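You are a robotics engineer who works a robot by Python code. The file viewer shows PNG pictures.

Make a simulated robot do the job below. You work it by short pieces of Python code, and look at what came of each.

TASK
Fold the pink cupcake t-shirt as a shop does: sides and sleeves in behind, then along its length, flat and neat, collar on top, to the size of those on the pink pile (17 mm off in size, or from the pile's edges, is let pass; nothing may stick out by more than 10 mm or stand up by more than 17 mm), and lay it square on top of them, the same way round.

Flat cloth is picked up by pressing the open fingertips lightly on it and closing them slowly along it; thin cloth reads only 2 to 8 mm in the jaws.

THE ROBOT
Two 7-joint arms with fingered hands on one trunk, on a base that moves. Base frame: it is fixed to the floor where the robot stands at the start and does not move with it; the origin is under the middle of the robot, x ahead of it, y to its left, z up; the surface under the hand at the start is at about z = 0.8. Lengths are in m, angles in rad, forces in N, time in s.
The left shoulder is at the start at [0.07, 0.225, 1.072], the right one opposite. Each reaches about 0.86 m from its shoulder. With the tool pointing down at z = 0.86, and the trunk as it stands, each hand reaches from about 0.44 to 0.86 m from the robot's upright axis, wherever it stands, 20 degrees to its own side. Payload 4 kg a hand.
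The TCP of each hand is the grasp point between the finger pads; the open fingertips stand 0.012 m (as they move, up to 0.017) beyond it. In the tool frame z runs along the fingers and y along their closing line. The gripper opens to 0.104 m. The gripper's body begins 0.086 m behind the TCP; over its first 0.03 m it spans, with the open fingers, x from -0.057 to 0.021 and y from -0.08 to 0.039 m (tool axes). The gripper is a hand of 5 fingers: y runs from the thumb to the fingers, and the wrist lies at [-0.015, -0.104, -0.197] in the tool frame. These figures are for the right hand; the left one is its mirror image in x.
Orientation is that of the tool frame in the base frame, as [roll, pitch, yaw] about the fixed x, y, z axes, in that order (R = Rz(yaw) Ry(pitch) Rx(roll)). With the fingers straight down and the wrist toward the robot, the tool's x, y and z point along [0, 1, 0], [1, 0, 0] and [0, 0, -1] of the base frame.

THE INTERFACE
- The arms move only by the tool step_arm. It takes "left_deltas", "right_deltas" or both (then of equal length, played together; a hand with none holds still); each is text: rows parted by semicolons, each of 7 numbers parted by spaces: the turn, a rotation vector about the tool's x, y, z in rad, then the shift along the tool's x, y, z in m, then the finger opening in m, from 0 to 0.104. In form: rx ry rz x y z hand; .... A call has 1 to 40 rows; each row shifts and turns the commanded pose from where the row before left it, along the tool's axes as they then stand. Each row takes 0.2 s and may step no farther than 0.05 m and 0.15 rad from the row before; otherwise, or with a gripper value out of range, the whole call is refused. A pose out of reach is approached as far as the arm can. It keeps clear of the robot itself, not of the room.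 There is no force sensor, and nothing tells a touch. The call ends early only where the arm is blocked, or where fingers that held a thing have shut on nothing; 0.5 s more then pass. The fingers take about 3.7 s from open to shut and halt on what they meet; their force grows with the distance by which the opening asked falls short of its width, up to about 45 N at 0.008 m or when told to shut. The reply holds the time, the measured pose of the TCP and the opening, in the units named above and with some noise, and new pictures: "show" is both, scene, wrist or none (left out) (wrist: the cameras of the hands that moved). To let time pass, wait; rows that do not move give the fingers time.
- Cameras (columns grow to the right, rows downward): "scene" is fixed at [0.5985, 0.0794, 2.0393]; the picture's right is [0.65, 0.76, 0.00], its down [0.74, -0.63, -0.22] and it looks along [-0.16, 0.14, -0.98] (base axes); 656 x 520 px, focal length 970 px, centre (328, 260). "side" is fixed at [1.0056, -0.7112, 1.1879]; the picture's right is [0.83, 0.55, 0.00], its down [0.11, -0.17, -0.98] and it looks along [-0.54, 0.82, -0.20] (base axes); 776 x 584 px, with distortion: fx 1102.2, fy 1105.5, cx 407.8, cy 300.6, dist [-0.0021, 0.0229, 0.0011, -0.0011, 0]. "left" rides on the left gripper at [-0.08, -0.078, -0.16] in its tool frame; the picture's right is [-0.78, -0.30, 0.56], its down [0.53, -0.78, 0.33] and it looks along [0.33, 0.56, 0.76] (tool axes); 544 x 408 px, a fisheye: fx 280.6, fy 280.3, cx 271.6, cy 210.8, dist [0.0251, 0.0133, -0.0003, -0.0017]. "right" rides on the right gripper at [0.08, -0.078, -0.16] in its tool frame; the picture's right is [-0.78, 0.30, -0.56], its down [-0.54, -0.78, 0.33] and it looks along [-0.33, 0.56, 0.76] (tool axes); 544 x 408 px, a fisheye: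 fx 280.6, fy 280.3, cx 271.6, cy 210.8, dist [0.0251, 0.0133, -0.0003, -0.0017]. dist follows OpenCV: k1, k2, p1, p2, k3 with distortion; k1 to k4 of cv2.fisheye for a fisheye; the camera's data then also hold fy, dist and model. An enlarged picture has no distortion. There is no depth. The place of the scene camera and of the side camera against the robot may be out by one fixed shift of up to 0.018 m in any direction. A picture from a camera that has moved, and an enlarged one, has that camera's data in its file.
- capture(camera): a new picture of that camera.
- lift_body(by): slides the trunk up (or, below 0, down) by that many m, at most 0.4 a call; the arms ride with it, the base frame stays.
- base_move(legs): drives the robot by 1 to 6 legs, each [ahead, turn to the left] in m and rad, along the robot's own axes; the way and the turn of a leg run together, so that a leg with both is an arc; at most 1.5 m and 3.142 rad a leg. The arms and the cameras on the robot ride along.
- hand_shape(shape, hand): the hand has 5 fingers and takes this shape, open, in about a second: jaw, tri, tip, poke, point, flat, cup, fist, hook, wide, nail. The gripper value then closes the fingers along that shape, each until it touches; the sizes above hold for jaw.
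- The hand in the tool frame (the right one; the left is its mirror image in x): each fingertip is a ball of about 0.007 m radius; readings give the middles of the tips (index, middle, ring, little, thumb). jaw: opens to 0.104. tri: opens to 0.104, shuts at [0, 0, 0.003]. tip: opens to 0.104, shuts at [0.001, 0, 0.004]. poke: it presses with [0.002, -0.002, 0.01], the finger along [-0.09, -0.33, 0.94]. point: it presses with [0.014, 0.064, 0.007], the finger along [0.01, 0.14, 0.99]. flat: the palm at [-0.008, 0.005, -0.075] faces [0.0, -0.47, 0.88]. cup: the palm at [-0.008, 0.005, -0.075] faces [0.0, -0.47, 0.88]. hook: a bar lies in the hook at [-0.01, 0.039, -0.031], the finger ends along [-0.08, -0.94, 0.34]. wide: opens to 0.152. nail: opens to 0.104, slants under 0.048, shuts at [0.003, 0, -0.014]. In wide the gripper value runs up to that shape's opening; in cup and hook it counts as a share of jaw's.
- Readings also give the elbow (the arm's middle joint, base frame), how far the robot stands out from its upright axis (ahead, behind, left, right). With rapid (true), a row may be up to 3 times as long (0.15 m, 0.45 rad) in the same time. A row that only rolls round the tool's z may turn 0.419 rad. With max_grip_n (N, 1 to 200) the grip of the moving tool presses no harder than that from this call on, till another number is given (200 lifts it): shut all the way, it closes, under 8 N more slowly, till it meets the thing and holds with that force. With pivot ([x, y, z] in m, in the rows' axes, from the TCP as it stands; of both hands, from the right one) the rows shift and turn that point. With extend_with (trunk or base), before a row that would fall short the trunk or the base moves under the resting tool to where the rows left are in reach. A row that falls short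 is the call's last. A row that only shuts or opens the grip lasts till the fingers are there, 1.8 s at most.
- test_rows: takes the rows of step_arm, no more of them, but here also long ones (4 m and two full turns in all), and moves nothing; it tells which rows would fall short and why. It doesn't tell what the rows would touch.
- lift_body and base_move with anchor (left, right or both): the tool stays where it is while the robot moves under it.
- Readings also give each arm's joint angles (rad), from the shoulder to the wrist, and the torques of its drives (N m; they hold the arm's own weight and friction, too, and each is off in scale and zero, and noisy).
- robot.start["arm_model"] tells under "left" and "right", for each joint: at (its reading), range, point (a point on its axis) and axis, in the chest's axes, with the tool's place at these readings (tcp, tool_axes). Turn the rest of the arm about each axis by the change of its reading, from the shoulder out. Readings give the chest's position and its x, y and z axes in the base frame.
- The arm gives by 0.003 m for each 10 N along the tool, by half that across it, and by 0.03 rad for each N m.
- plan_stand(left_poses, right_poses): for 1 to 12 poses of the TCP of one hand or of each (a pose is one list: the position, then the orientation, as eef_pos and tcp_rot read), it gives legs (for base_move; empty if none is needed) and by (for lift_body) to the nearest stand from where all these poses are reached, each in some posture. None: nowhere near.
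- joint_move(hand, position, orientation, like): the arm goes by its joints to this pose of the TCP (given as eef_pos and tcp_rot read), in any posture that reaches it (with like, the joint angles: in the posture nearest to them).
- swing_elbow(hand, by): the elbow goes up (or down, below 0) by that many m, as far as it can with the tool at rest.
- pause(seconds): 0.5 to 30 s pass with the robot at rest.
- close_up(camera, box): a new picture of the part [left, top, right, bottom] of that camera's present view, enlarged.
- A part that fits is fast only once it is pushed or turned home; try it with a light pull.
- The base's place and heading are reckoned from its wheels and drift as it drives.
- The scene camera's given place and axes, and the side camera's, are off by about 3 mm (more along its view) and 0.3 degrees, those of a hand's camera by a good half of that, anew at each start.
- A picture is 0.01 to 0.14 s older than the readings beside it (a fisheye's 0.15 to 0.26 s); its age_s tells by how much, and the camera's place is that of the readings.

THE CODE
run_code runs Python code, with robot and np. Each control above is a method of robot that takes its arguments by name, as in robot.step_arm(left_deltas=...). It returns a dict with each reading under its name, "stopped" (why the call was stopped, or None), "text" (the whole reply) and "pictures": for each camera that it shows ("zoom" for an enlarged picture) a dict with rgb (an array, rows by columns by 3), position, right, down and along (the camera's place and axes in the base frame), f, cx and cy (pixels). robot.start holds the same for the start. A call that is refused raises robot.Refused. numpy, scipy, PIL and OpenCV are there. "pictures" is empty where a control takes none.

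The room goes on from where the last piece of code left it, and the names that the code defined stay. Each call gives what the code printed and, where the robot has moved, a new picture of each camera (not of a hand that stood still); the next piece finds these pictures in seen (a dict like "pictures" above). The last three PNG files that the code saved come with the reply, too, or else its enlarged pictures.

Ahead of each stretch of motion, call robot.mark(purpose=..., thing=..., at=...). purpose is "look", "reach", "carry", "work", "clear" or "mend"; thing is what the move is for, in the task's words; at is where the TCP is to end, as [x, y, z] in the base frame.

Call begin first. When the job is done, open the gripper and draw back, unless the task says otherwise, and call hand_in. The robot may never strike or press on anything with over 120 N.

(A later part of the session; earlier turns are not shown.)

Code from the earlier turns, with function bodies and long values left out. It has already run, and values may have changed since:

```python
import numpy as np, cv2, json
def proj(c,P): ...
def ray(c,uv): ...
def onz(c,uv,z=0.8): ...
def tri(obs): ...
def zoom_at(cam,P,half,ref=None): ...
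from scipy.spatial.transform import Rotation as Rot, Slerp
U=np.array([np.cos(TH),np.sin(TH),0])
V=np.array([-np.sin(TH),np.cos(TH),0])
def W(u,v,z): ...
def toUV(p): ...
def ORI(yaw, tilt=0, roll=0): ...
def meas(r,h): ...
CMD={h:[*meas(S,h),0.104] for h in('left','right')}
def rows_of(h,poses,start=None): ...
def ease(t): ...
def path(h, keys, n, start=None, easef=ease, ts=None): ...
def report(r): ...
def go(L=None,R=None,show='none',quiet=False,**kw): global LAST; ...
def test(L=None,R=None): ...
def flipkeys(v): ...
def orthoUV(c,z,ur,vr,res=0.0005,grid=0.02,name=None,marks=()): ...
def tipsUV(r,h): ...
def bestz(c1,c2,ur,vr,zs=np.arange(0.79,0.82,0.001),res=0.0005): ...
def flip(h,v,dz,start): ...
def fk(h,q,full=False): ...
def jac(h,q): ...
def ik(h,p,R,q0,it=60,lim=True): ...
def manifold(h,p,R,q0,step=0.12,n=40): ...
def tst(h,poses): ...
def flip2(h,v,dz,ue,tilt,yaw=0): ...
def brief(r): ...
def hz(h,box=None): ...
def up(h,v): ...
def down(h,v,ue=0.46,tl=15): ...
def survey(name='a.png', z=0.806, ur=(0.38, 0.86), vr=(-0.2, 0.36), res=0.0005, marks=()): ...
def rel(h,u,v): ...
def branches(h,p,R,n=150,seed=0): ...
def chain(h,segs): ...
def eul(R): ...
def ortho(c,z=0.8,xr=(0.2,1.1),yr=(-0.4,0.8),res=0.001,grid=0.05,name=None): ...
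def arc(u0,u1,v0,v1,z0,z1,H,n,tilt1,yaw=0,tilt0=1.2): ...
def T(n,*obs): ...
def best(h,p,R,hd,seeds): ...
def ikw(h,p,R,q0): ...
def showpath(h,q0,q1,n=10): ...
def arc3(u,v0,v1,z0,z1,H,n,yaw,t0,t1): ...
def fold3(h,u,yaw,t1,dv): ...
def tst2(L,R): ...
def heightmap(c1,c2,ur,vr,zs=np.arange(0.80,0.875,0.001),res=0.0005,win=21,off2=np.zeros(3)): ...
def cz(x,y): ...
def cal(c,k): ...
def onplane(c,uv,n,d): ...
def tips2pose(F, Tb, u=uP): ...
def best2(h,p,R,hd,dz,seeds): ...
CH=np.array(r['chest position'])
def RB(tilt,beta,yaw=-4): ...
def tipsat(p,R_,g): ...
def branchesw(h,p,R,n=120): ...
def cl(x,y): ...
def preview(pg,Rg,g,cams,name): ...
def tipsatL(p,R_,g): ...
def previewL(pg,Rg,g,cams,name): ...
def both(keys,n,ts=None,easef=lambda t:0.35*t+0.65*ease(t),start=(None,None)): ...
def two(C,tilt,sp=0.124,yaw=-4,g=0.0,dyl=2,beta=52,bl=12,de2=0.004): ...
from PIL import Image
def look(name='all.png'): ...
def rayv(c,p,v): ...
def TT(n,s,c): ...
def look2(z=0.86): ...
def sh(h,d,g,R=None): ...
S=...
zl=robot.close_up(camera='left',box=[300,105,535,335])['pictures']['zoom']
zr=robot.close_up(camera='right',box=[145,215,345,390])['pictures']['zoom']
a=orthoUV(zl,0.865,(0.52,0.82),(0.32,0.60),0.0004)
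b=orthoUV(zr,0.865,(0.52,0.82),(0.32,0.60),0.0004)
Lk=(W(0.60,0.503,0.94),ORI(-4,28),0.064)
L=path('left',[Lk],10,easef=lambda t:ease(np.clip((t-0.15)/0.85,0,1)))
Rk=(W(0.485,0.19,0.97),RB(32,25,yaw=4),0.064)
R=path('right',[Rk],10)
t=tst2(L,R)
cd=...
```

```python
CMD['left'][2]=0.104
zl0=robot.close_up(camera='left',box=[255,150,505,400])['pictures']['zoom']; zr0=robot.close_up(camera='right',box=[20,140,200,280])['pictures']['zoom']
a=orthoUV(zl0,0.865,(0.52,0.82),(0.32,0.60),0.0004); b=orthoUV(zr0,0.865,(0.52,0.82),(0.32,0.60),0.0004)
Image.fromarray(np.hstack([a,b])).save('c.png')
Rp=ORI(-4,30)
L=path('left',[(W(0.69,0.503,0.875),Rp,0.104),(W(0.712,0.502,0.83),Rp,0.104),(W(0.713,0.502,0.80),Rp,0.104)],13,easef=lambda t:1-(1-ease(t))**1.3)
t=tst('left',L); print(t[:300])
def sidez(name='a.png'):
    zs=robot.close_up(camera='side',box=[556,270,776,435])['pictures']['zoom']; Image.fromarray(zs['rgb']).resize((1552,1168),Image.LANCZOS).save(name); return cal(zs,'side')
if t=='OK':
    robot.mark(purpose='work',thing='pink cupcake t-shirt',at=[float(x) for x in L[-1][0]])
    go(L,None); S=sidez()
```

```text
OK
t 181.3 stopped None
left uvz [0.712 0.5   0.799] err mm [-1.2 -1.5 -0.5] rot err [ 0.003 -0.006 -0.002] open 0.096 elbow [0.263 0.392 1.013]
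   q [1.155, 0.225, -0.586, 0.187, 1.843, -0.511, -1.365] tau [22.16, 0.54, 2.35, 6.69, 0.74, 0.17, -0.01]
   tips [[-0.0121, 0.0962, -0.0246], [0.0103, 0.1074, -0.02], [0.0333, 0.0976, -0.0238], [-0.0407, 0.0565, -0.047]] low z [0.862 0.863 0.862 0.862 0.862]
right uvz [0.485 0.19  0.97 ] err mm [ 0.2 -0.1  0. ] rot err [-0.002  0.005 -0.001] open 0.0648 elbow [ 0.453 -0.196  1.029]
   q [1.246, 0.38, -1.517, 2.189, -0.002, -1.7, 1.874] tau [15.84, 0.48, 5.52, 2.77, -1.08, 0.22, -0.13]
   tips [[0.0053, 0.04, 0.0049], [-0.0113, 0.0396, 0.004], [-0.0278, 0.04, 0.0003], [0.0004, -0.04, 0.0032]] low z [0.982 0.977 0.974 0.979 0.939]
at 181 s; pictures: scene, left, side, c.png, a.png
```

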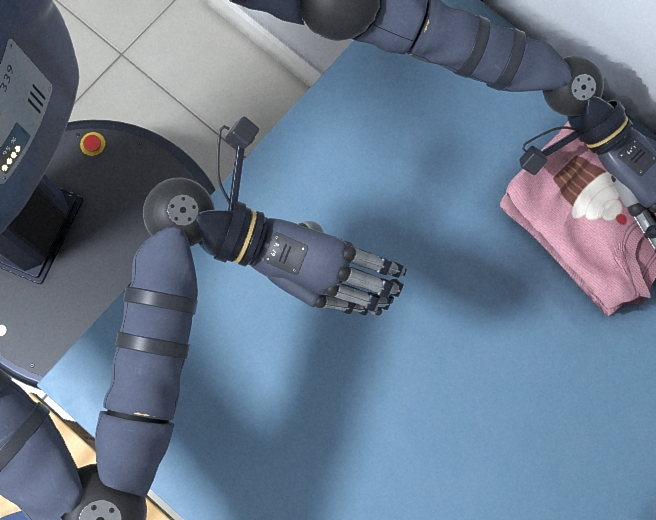

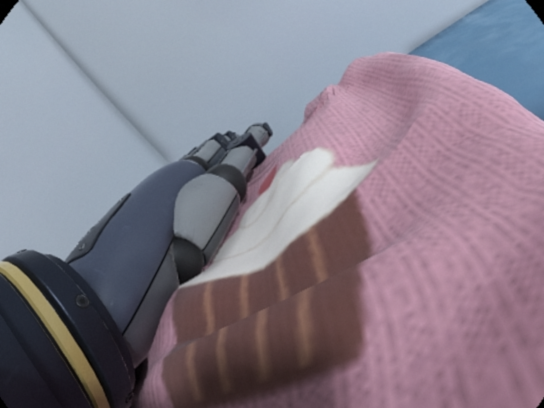

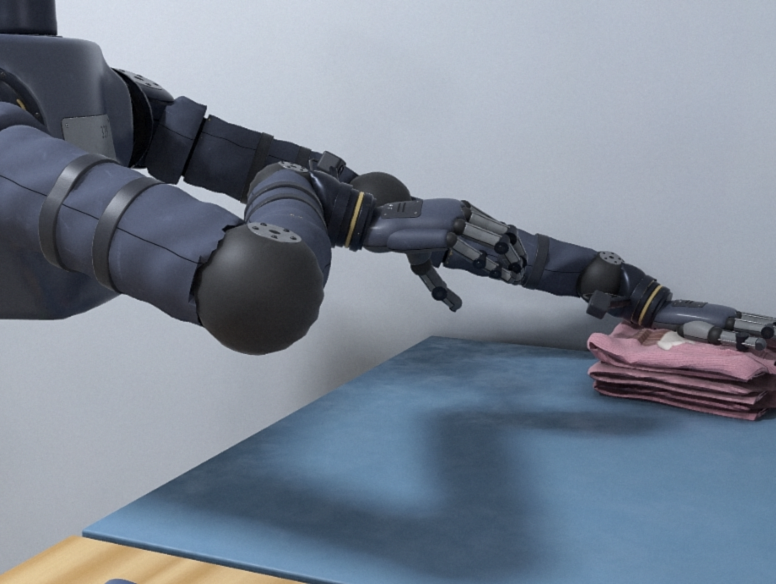

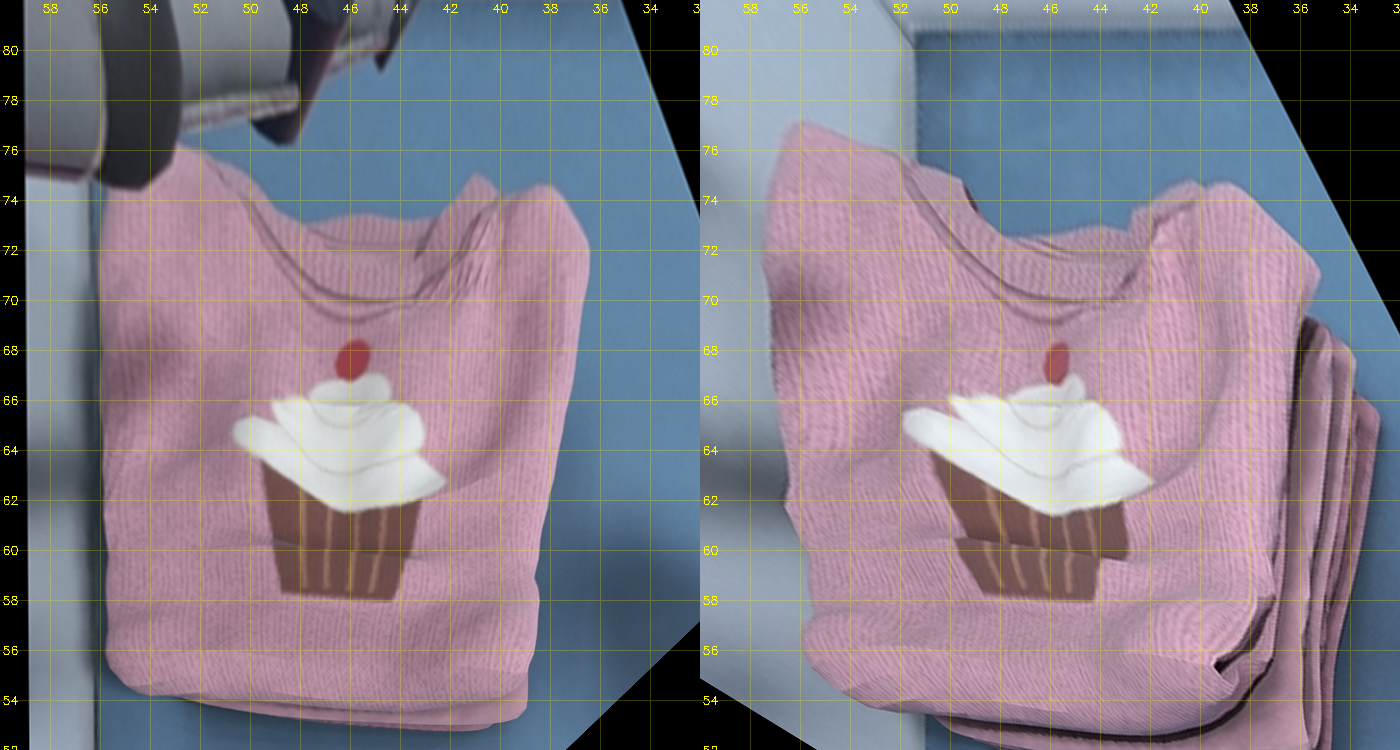

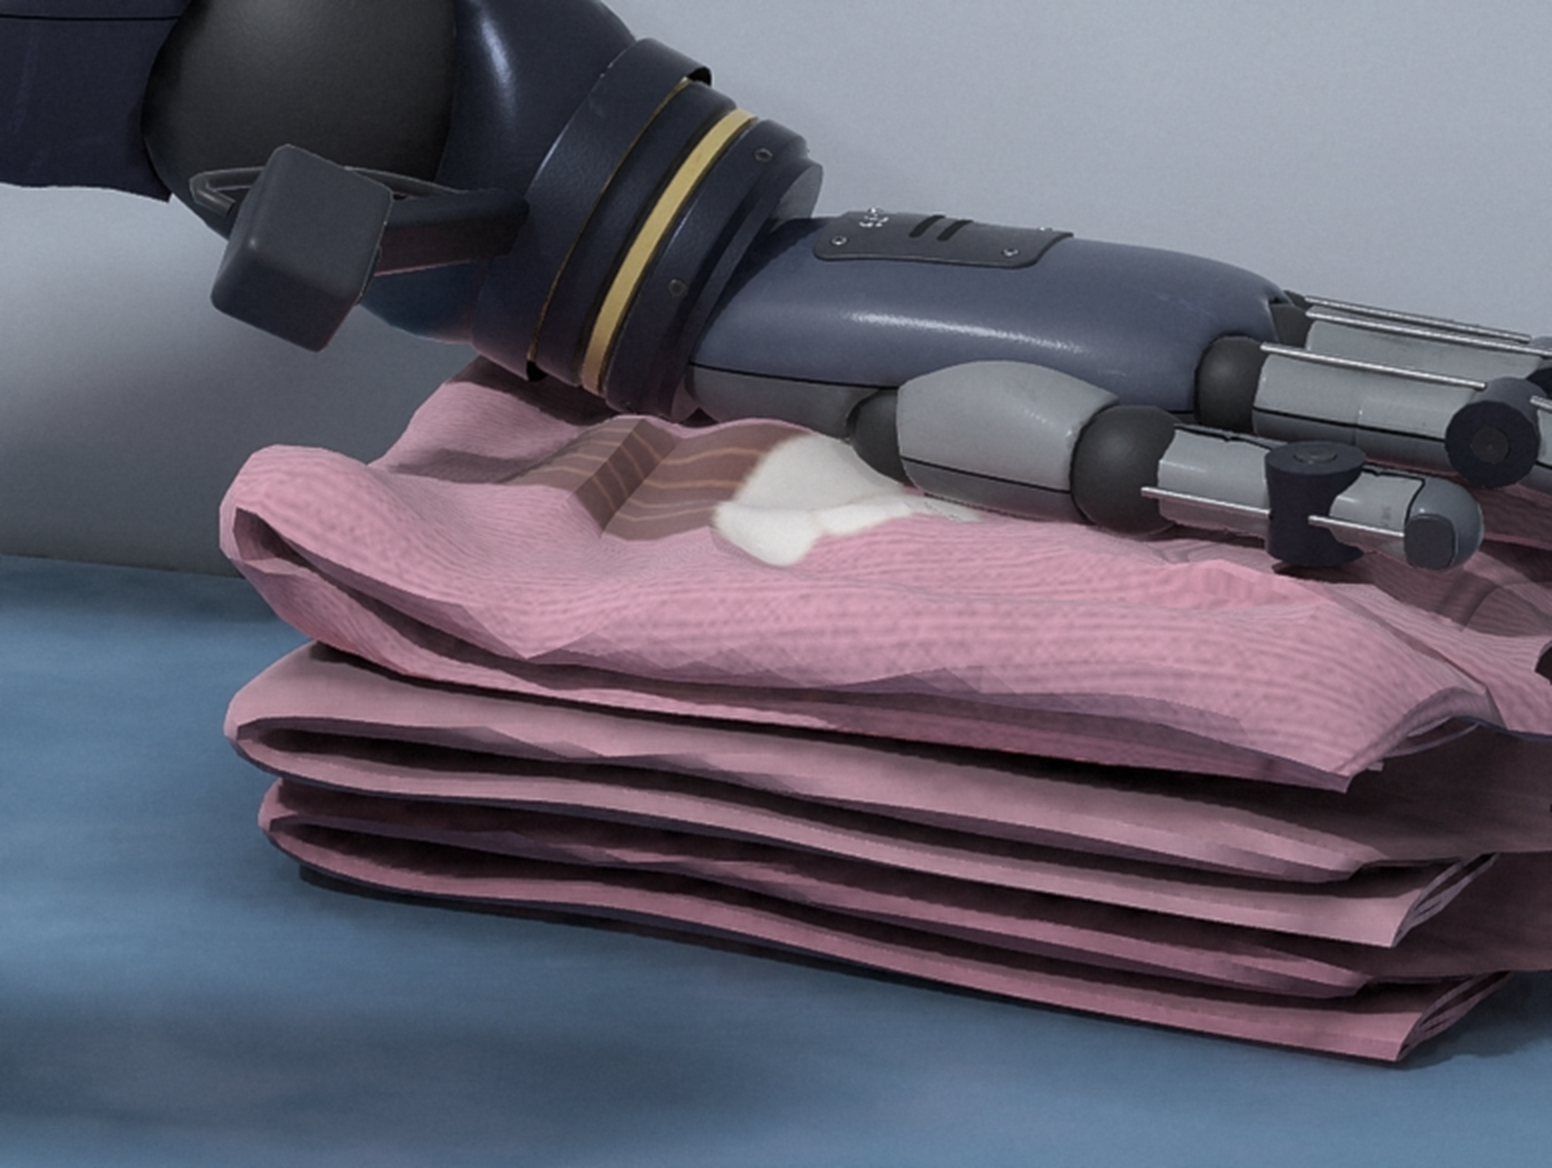

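```python
for u in (0.712,0.711,0.710,0.709,0.708):
    L=path('left',[(W(u,0.501,0.789),Rp,0.104)],4); t=tst('left',L); print(u,t[:150])
    if t=='OK': break
if t=='OK':
    go(L,None); S=sidez()
    zr=robot.close_up(camera='right',box=[10,130,210,280])['pictures']['zoom']; Image.fromarray(zr['rgb']).resize((1088,1088),Image.LANCZOS).save('b.png')
```

```text
0.712 OK
t 182.9 stopped None
left uvz [0.71  0.497 0.789] err mm [-2.3 -3.9 -0.2] rot err [ 0.007 -0.006 -0.002] open 0.096 elbow [0.265 0.387 1.012]
   q [1.161, 0.218, -0.716, 0.148, 2.03, -0.501, -1.435] tau [21.0, 0.39, 2.41, 5.38, 0.59, -0.02, -0.02]
   tips [[-0.0121, 0.0962, -0.0246], [0.0103, 0.1074, -0.02], [0.0333, 0.0976, -0.0238], [-0.0401, 0.0574, -0.0475]] low z [0.851 0.852 0.851 0.851 0.852]
right uvz [0.485 0.19  0.97 ] err mm [ 0.  -0.2 -0.1] rot err [-0.002  0.005 -0.001] open 0.0648 elbow [ 0.453 -0.196  1.029]
   q [1.246, 0.379, -1.515, 2.189, 0.0, -1.7, 1.873] tau [16.67, 0.86, 5.03, 2.95, -1.03, 0.29, -0.15]
   tips [[0.0053, 0.04, 0.0049], [-0.0113, 0.0396, 0.004], [-0.0278, 0.04, 0.0003], [0.0004, -0.04, 0.0032]] low z [0.982 0.977 0.974 0.979 0.939]
at 183 s; pictures: scene, left, side, a.png, b.png
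```

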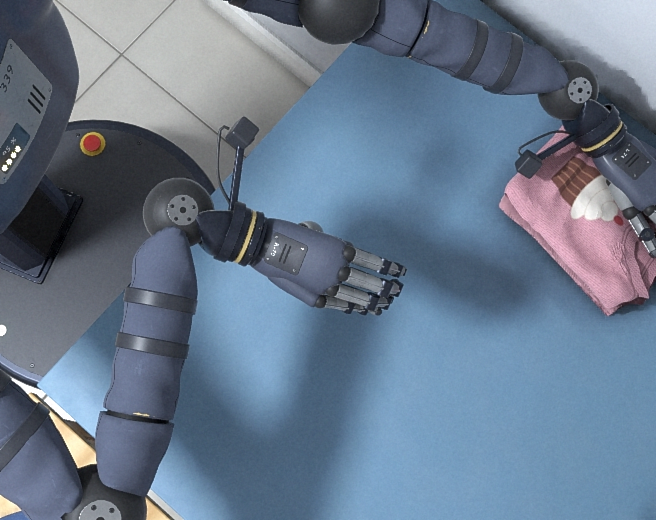

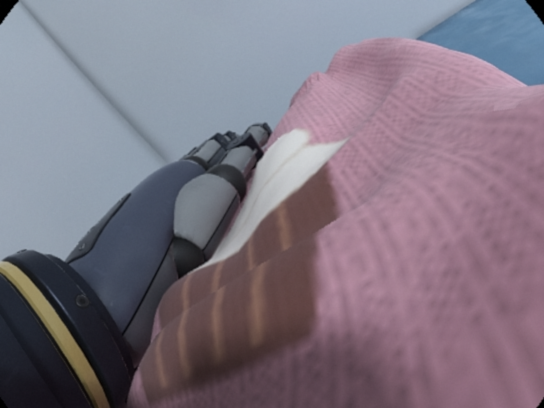

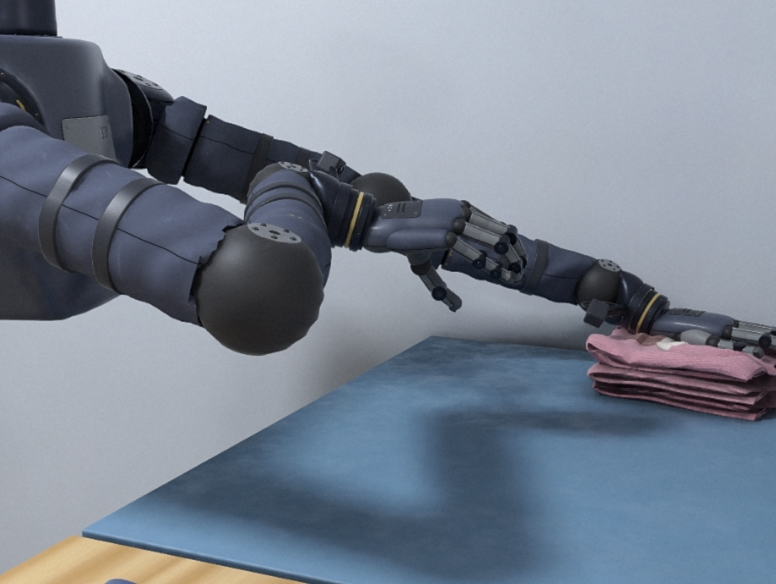

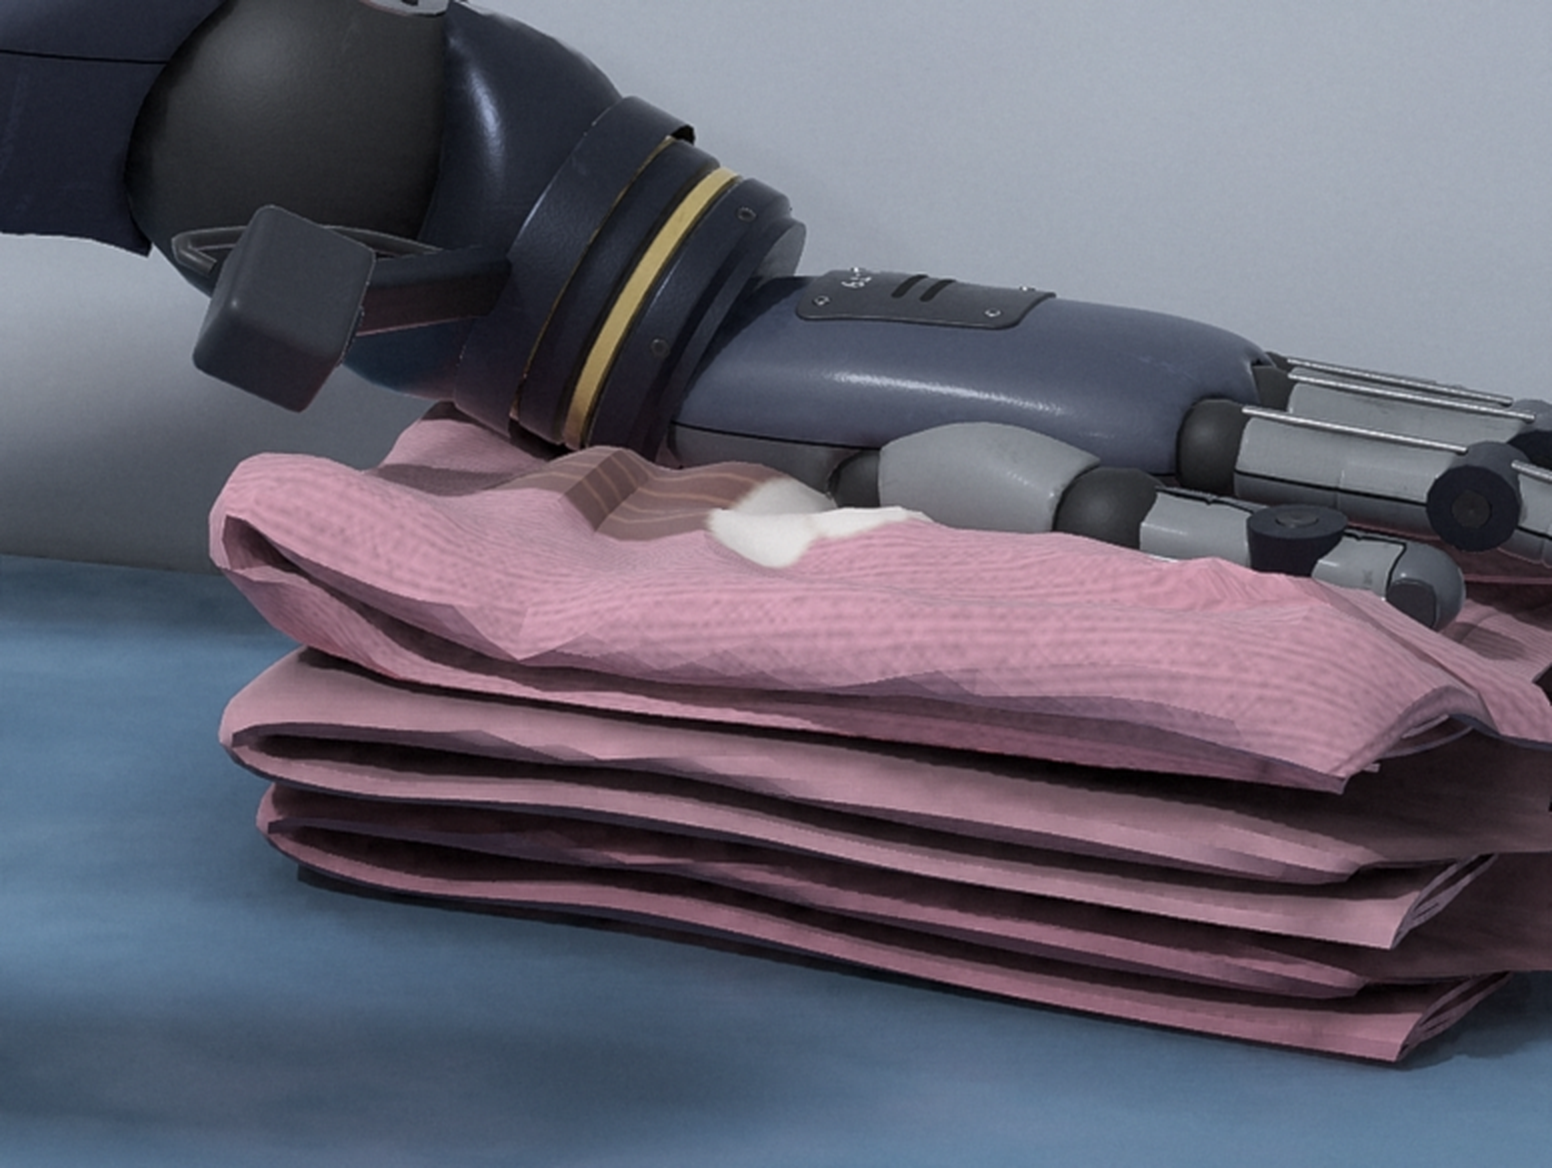

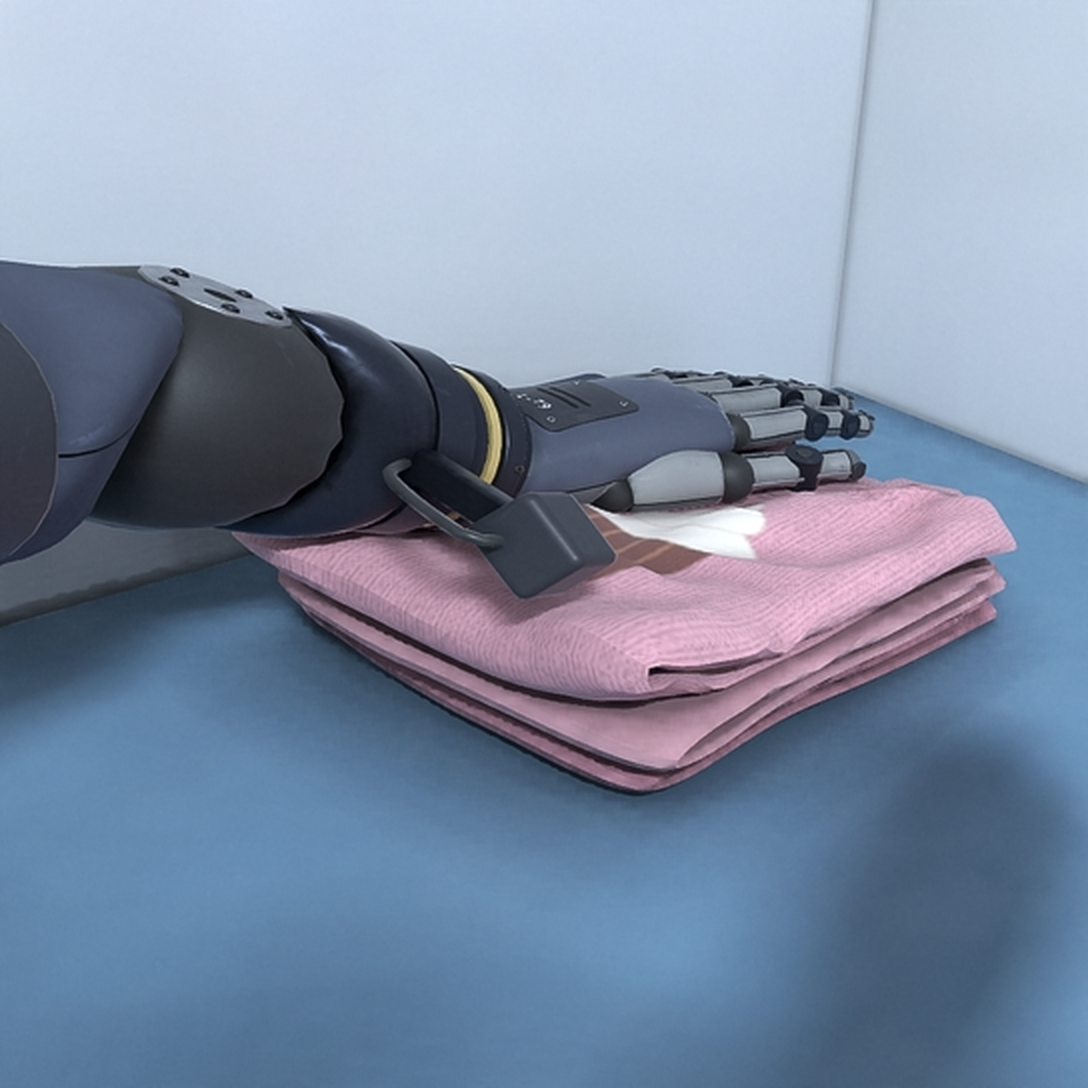

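```python
r=robot.lift_body(by=-0.006); LAST=r
dz=r['chest position'][2]-CH[2]; print(dz)
for h in CMD: CMD[h][0]=CMD[h][0]+np.array([0,0,-0.006])
CH=np.array(r['chest position'])
report(r); S=sidez()
```

```text
-0.006299999999999972
t 183.7 stopped None
left uvz [0.71  0.497 0.783] err mm [-2.4 -4.1  0.5] rot err [ 0.007 -0.007 -0.   ] open 0.096 elbow [0.266 0.387 1.007]
   q [1.164, 0.216, -0.707, 0.143, 2.018, -0.506, -1.435] tau [19.15, 0.81, 1.98, 5.15, 0.49, 0.1, -0.02]
   tips [[-0.0121, 0.0962, -0.0246], [0.0103, 0.1074, -0.02], [0.0333, 0.0976, -0.0238], [-0.0401, 0.0574, -0.0475]] low z [0.846 0.847 0.845 0.846 0.846]
right uvz [0.485 0.19  0.965] err mm [-0.1 -0.4  0.8] rot err [-0.002  0.005 -0.001] open 0.0648 elbow [ 0.453 -0.196  1.023]
   q [1.246, 0.38, -1.511, 2.189, 0.0, -1.702, 1.871] tau [16.42, 0.28, 5.13, 2.94, -1.12, 0.37, -0.14]
   tips [[0.0053, 0.04, 0.0049], [-0.0113, 0.0396, 0.004], [-0.0278, 0.04, 0.0003], [0.0004, -0.04, 0.0032]] low z [0.977 0.972 0.969 0.973 0.934]
at 184 s; pictures: scene, right, left, side, a.png
```

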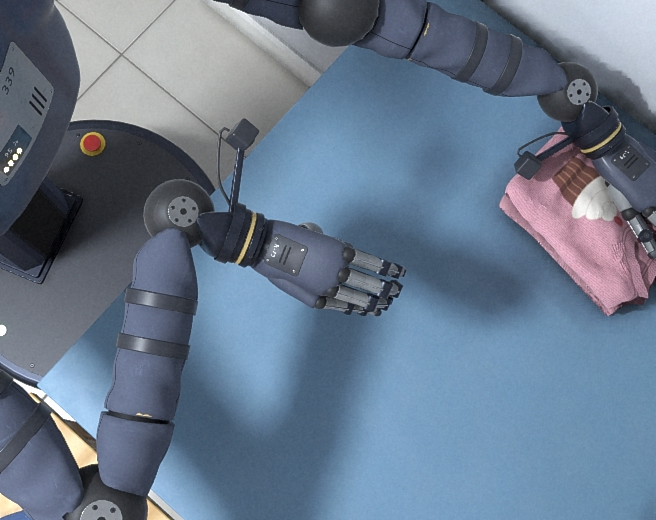

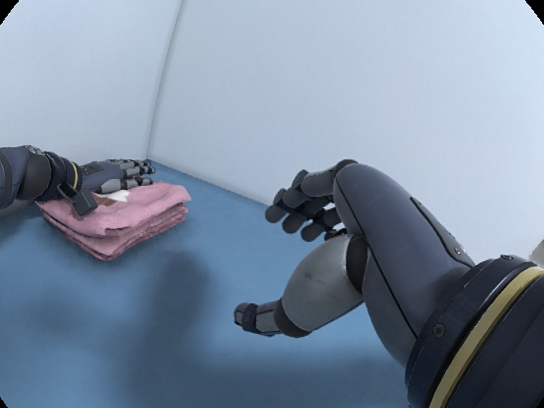

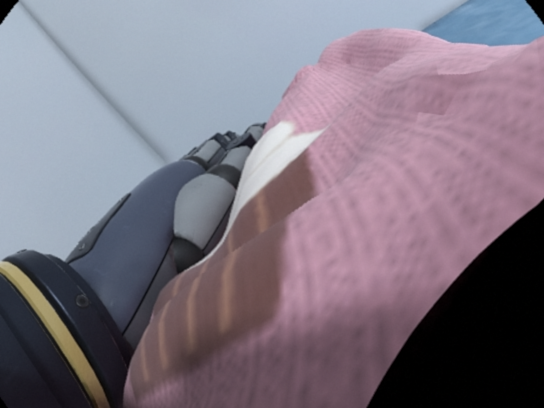

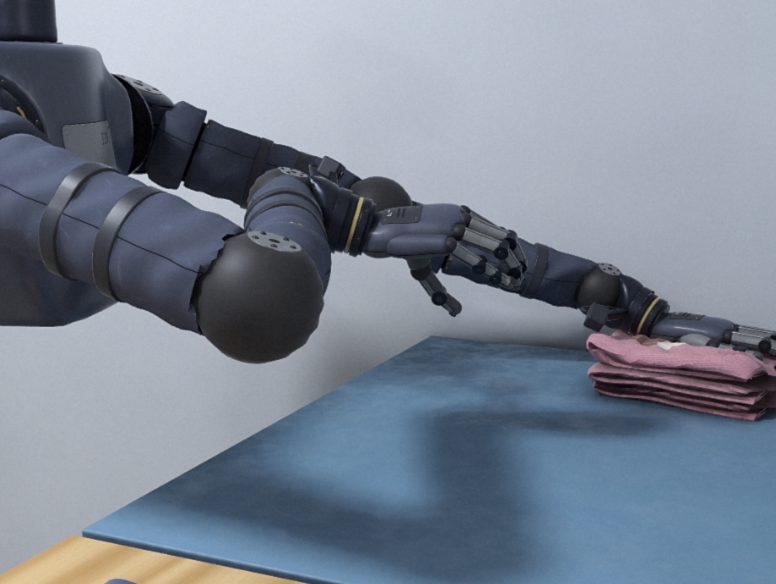

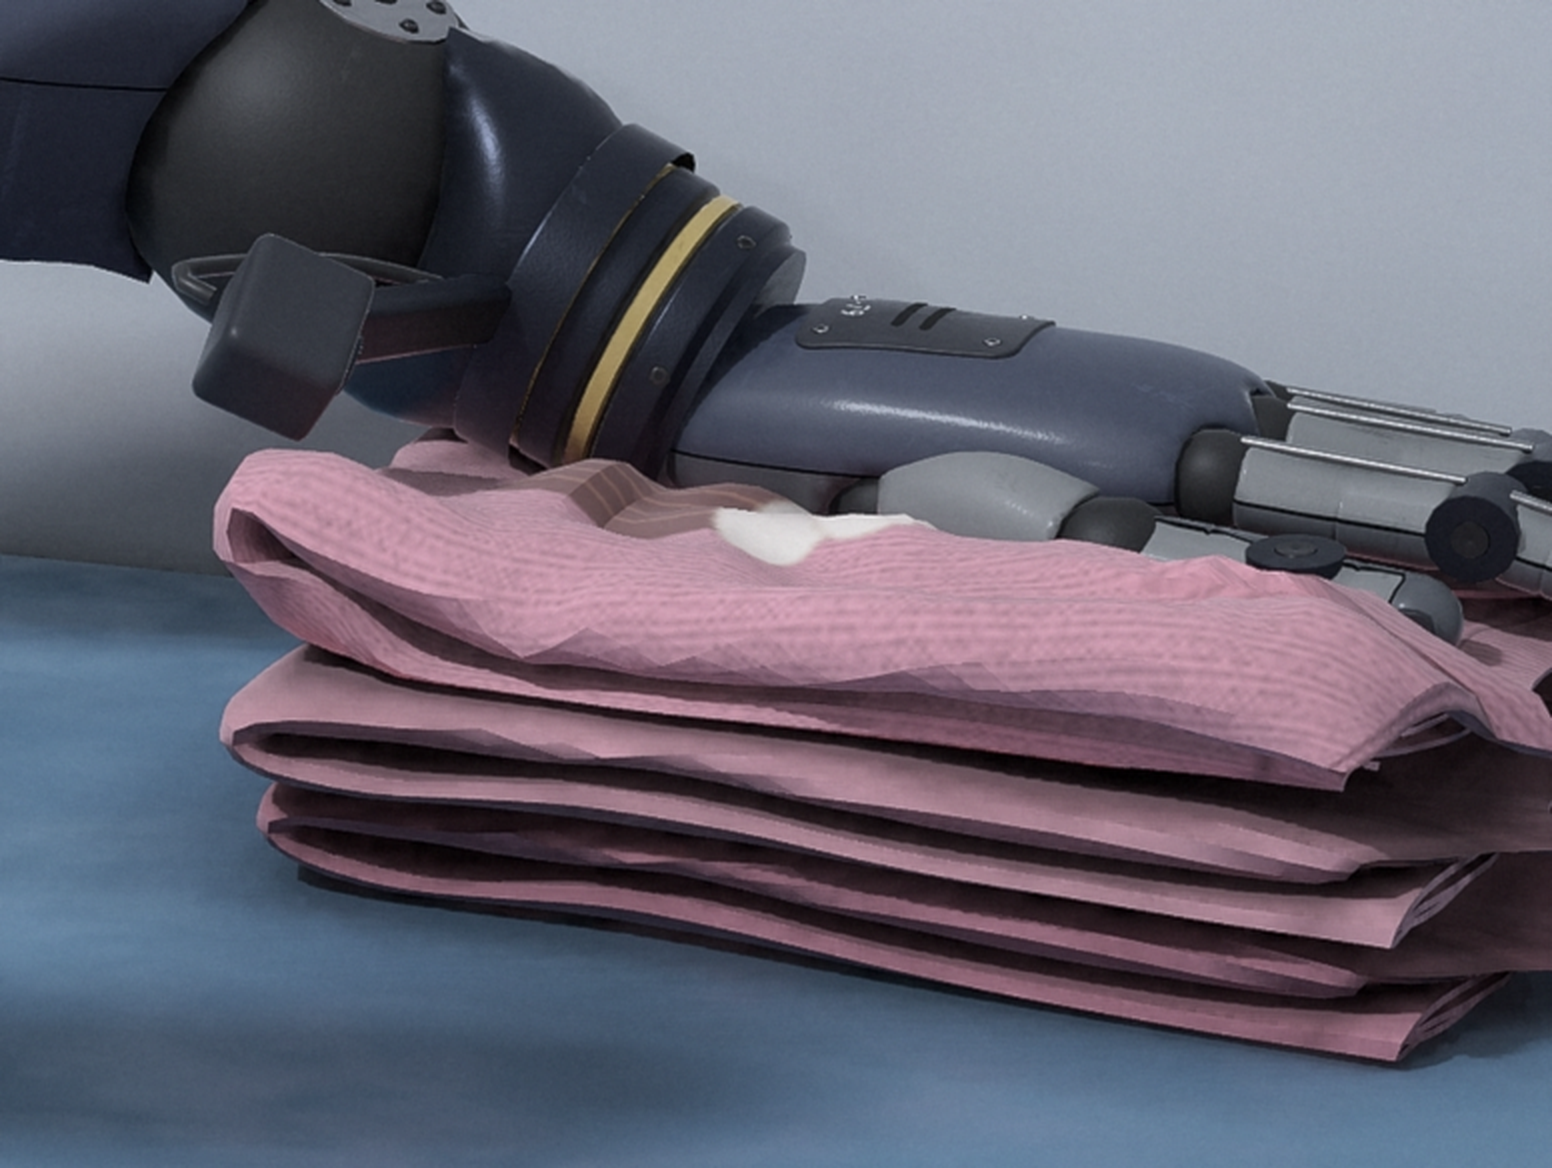

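```python
Rq=ORI(-6,30)
L=path('left',[(W(0.710,0.498,0.812),Rp,0.104),(W(0.695,0.47,0.845),Rp,0.104),(W(0.655,0.398,0.85),Rq,0.104)],11)
t=tst('left',L); print(t[:300])
if t=='OK':
    robot.mark(purpose='work',thing='pink cupcake t-shirt',at=[float(x) for x in W(0.655,0.398,0.784)])
    go(L,None); S=sidez()
    zr=robot.close_up(camera='right',box=[10,130,210,280])['pictures']['zoom']; Image.fromarray(zr['rgb']).resize((1088,1088),Image.LANCZOS).save('b.png')
```

```text
OK
t 186.1 stopped None
left uvz [0.653 0.394 0.85 ] err mm [-2.  -3.6 -0.1] rot err [-0.002  0.002 -0.006] open 0.096 elbow [0.162 0.486 0.986]
   q [1.018, 0.651, -1.126, 1.312, 0.771, -0.398, 0.394] tau [18.49, 2.52, 7.62, 3.98, 0.0, 1.17, -0.03]
   tips [[-0.0121, 0.0962, -0.0246], [0.0103, 0.1074, -0.02], [0.0333, 0.0976, -0.0238], [-0.0401, 0.0574, -0.0475]] low z [0.912 0.914 0.912 0.913 0.913]
right uvz [0.485 0.19  0.965] err mm [ 0.  -0.2  0.5] rot err [-0.002  0.005 -0.001] open 0.0648 elbow [ 0.453 -0.196  1.023]
   q [1.244, 0.38, -1.513, 2.189, 0.0, -1.702, 1.871] tau [16.26, 0.24, 5.12, 2.59, -1.05, 0.25, -0.14]
   tips [[0.0053, 0.04, 0.0049], [-0.0113, 0.0396, 0.004], [-0.0278, 0.04, 0.0003], [0.0004, -0.04, 0.0032]] low z [0.977 0.971 0.969 0.973 0.934]
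at 186 s; pictures: scene, left, side, a.png, b.png
```

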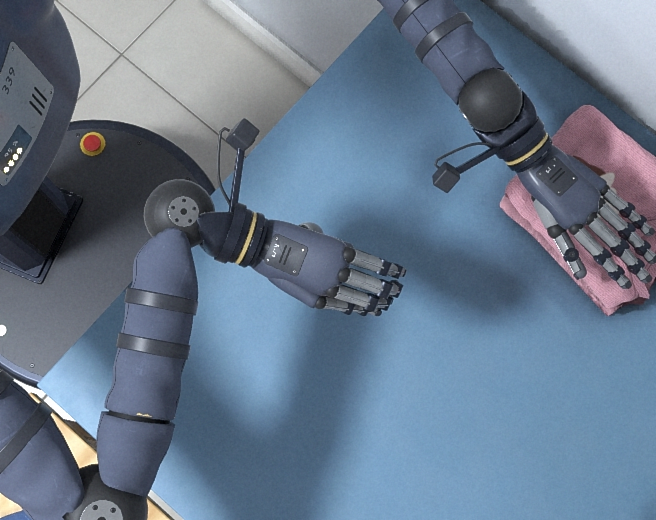

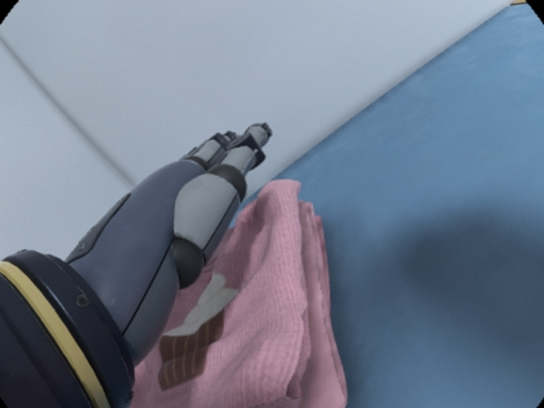

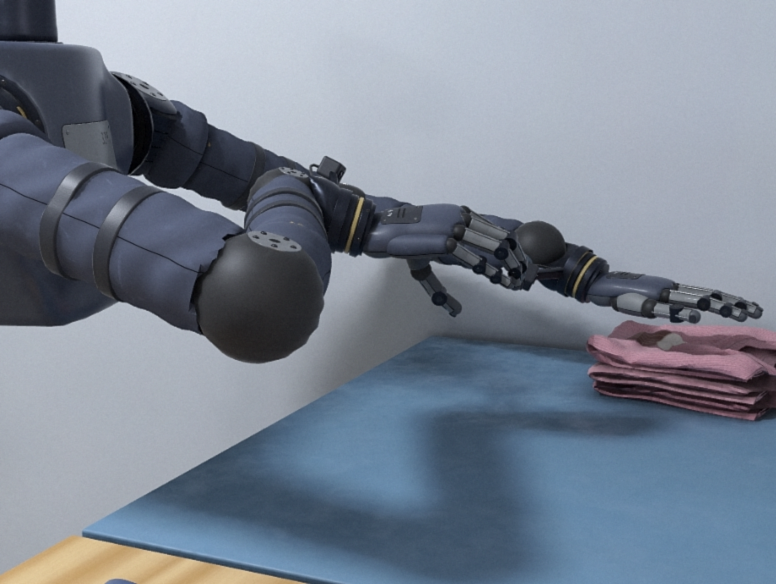

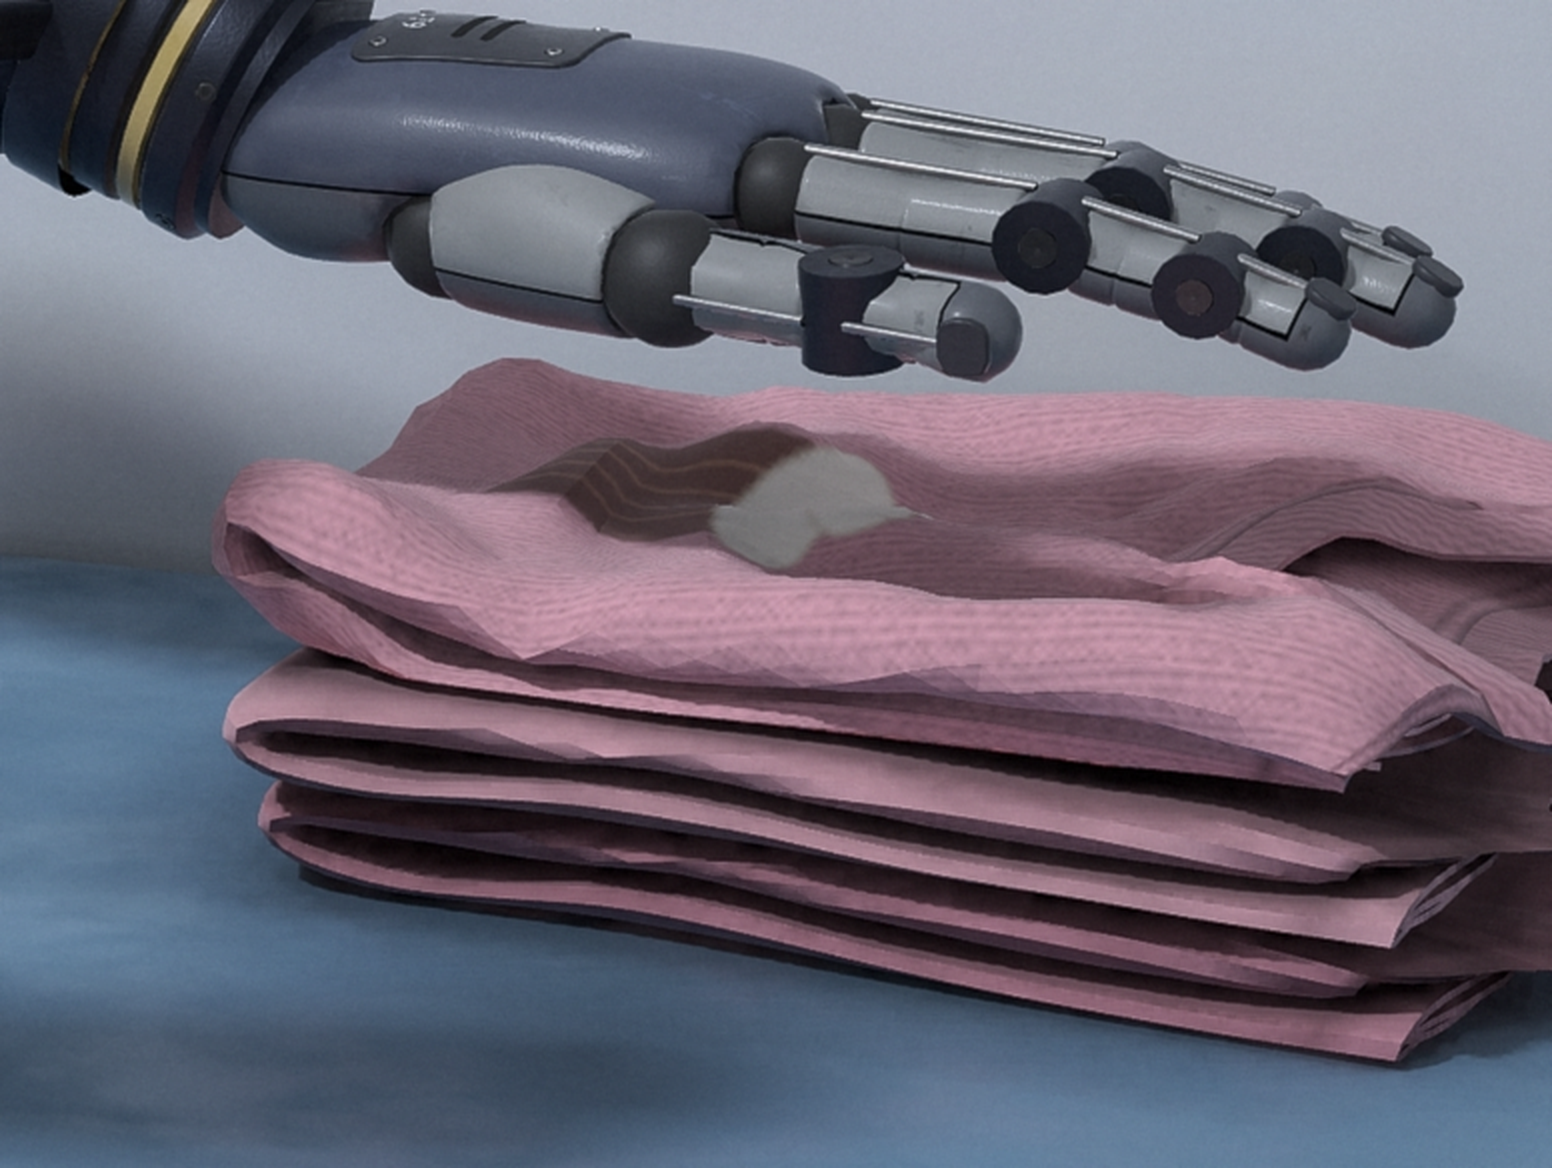

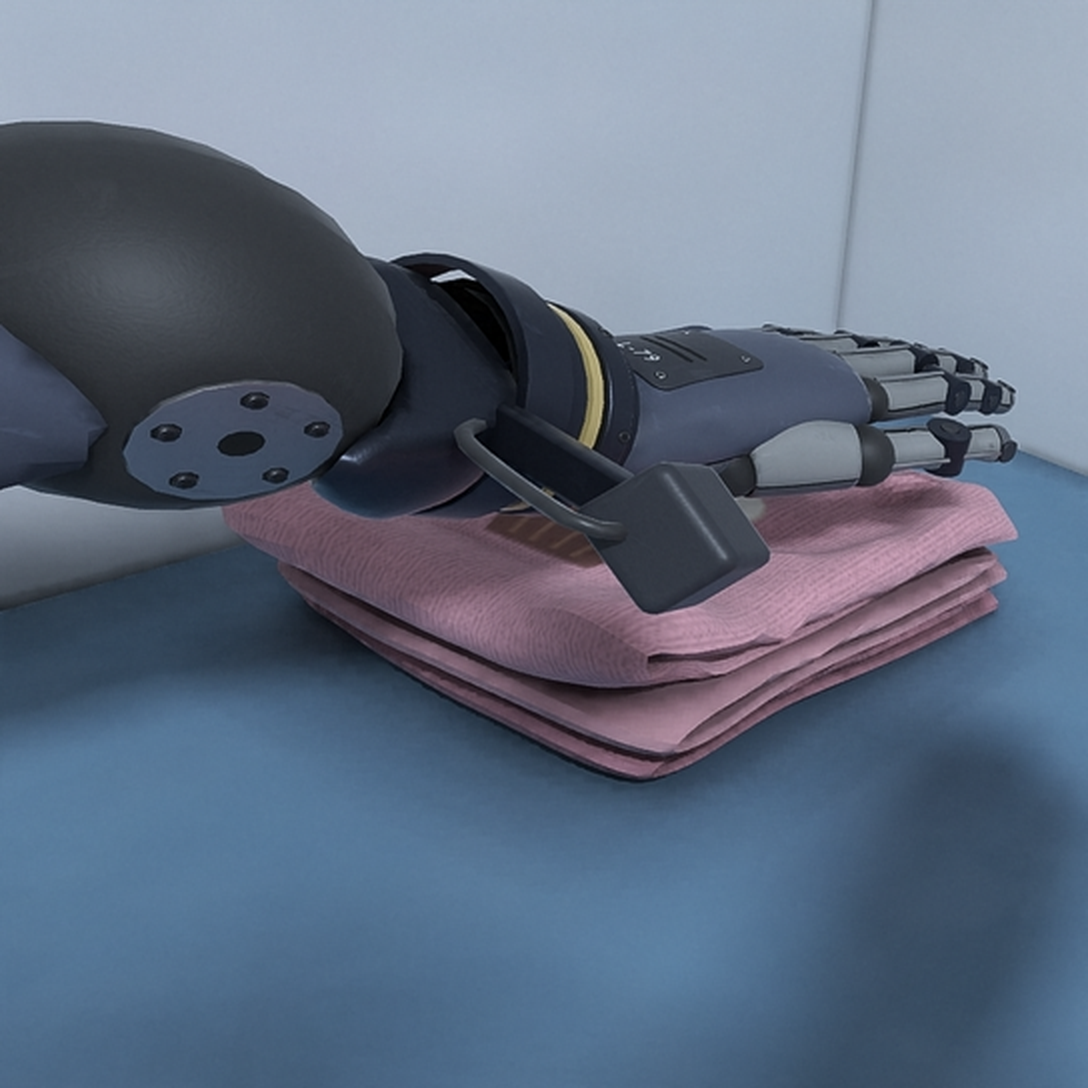

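```python
for n,p,v in [('R corner top',(270,460),0.39),('L corner top',(510,360),0.545),('L 0.62',(780,388),0.53),('L mid',(1080,393),0.53),('L far',(1400,408),0.52),('cream L',(780,423),0.50),('collar L',(1370,480),0.485),('R collar ridge',(1220,560),0.41),('R far',(1280,605),0.385)]:
    print(n,rayv(S,(p[0]/2,p[1]/2),v))
CMD['left'][0]=CMD['left'][0]+U*(-0.0012)+V*(-0.0026)
pb=(W(0.622,0.378,0.783),Rq,0.104)
L=path('left',[(W(0.626,0.38,0.82),Rq,0.104),pb],9)+[pb]*2
t=tst('left',L); print(t[:300])
if t=='OK':
    robot.mark(purpose='work',thing='pink cupcake t-shirt',at=[float(x) for x in pb[0]])
    go(L,None); S=sidez()
```

```text
R corner top [0.556 0.39  0.876]
L corner top [0.562 0.545 0.861]
L 0.62 [0.615 0.53  0.864]
L mid [0.668 0.53  0.868]
L far [0.724 0.52  0.873]
cream L [0.62  0.5   0.865]
collar L [0.724 0.485 0.868]
R collar ridge [0.709 0.41  0.87 ]
R far [0.722 0.385 0.87 ]
OK
t 188.6 stopped None
left uvz [0.621 0.376 0.783] err mm [-0.9 -1.7  0.5] rot err [-0.004 -0.002  0.003] open 0.096 elbow [0.133 0.476 0.941]
   q [0.813, 0.642, -1.031, 1.365, 0.555, -0.34, 0.478] tau [15.84, 3.32, 6.29, 4.5, 0.06, 0.67, 0.04]
   tips [[-0.0121, 0.0962, -0.0246], [0.0103, 0.1074, -0.02], [0.0333, 0.0976, -0.0238], [-0.0401, 0.0574, -0.0475]] low z [0.846 0.848 0.846 0.847 0.846]
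right uvz [0.485 0.19  0.965] err mm [-0.1 -0.3  0.5] rot err [-0.002  0.005 -0.001] open 0.0648 elbow [ 0.453 -0.196  1.023]
   q [1.244, 0.379, -1.513, 2.189, 0.0, -1.702, 1.871] tau [16.5, 0.56, 5.02, 2.84, -1.09, 0.29, -0.13]
   tips [[0.0053, 0.04, 0.0049], [-0.0113, 0.0396, 0.004], [-0.0278, 0.04, 0.0003], [0.0004, -0.04, 0.0032]] low z [0.977 0.971 0.969 0.973 0.934]
at 189 s; pictures: scene, left, side, a.png
```

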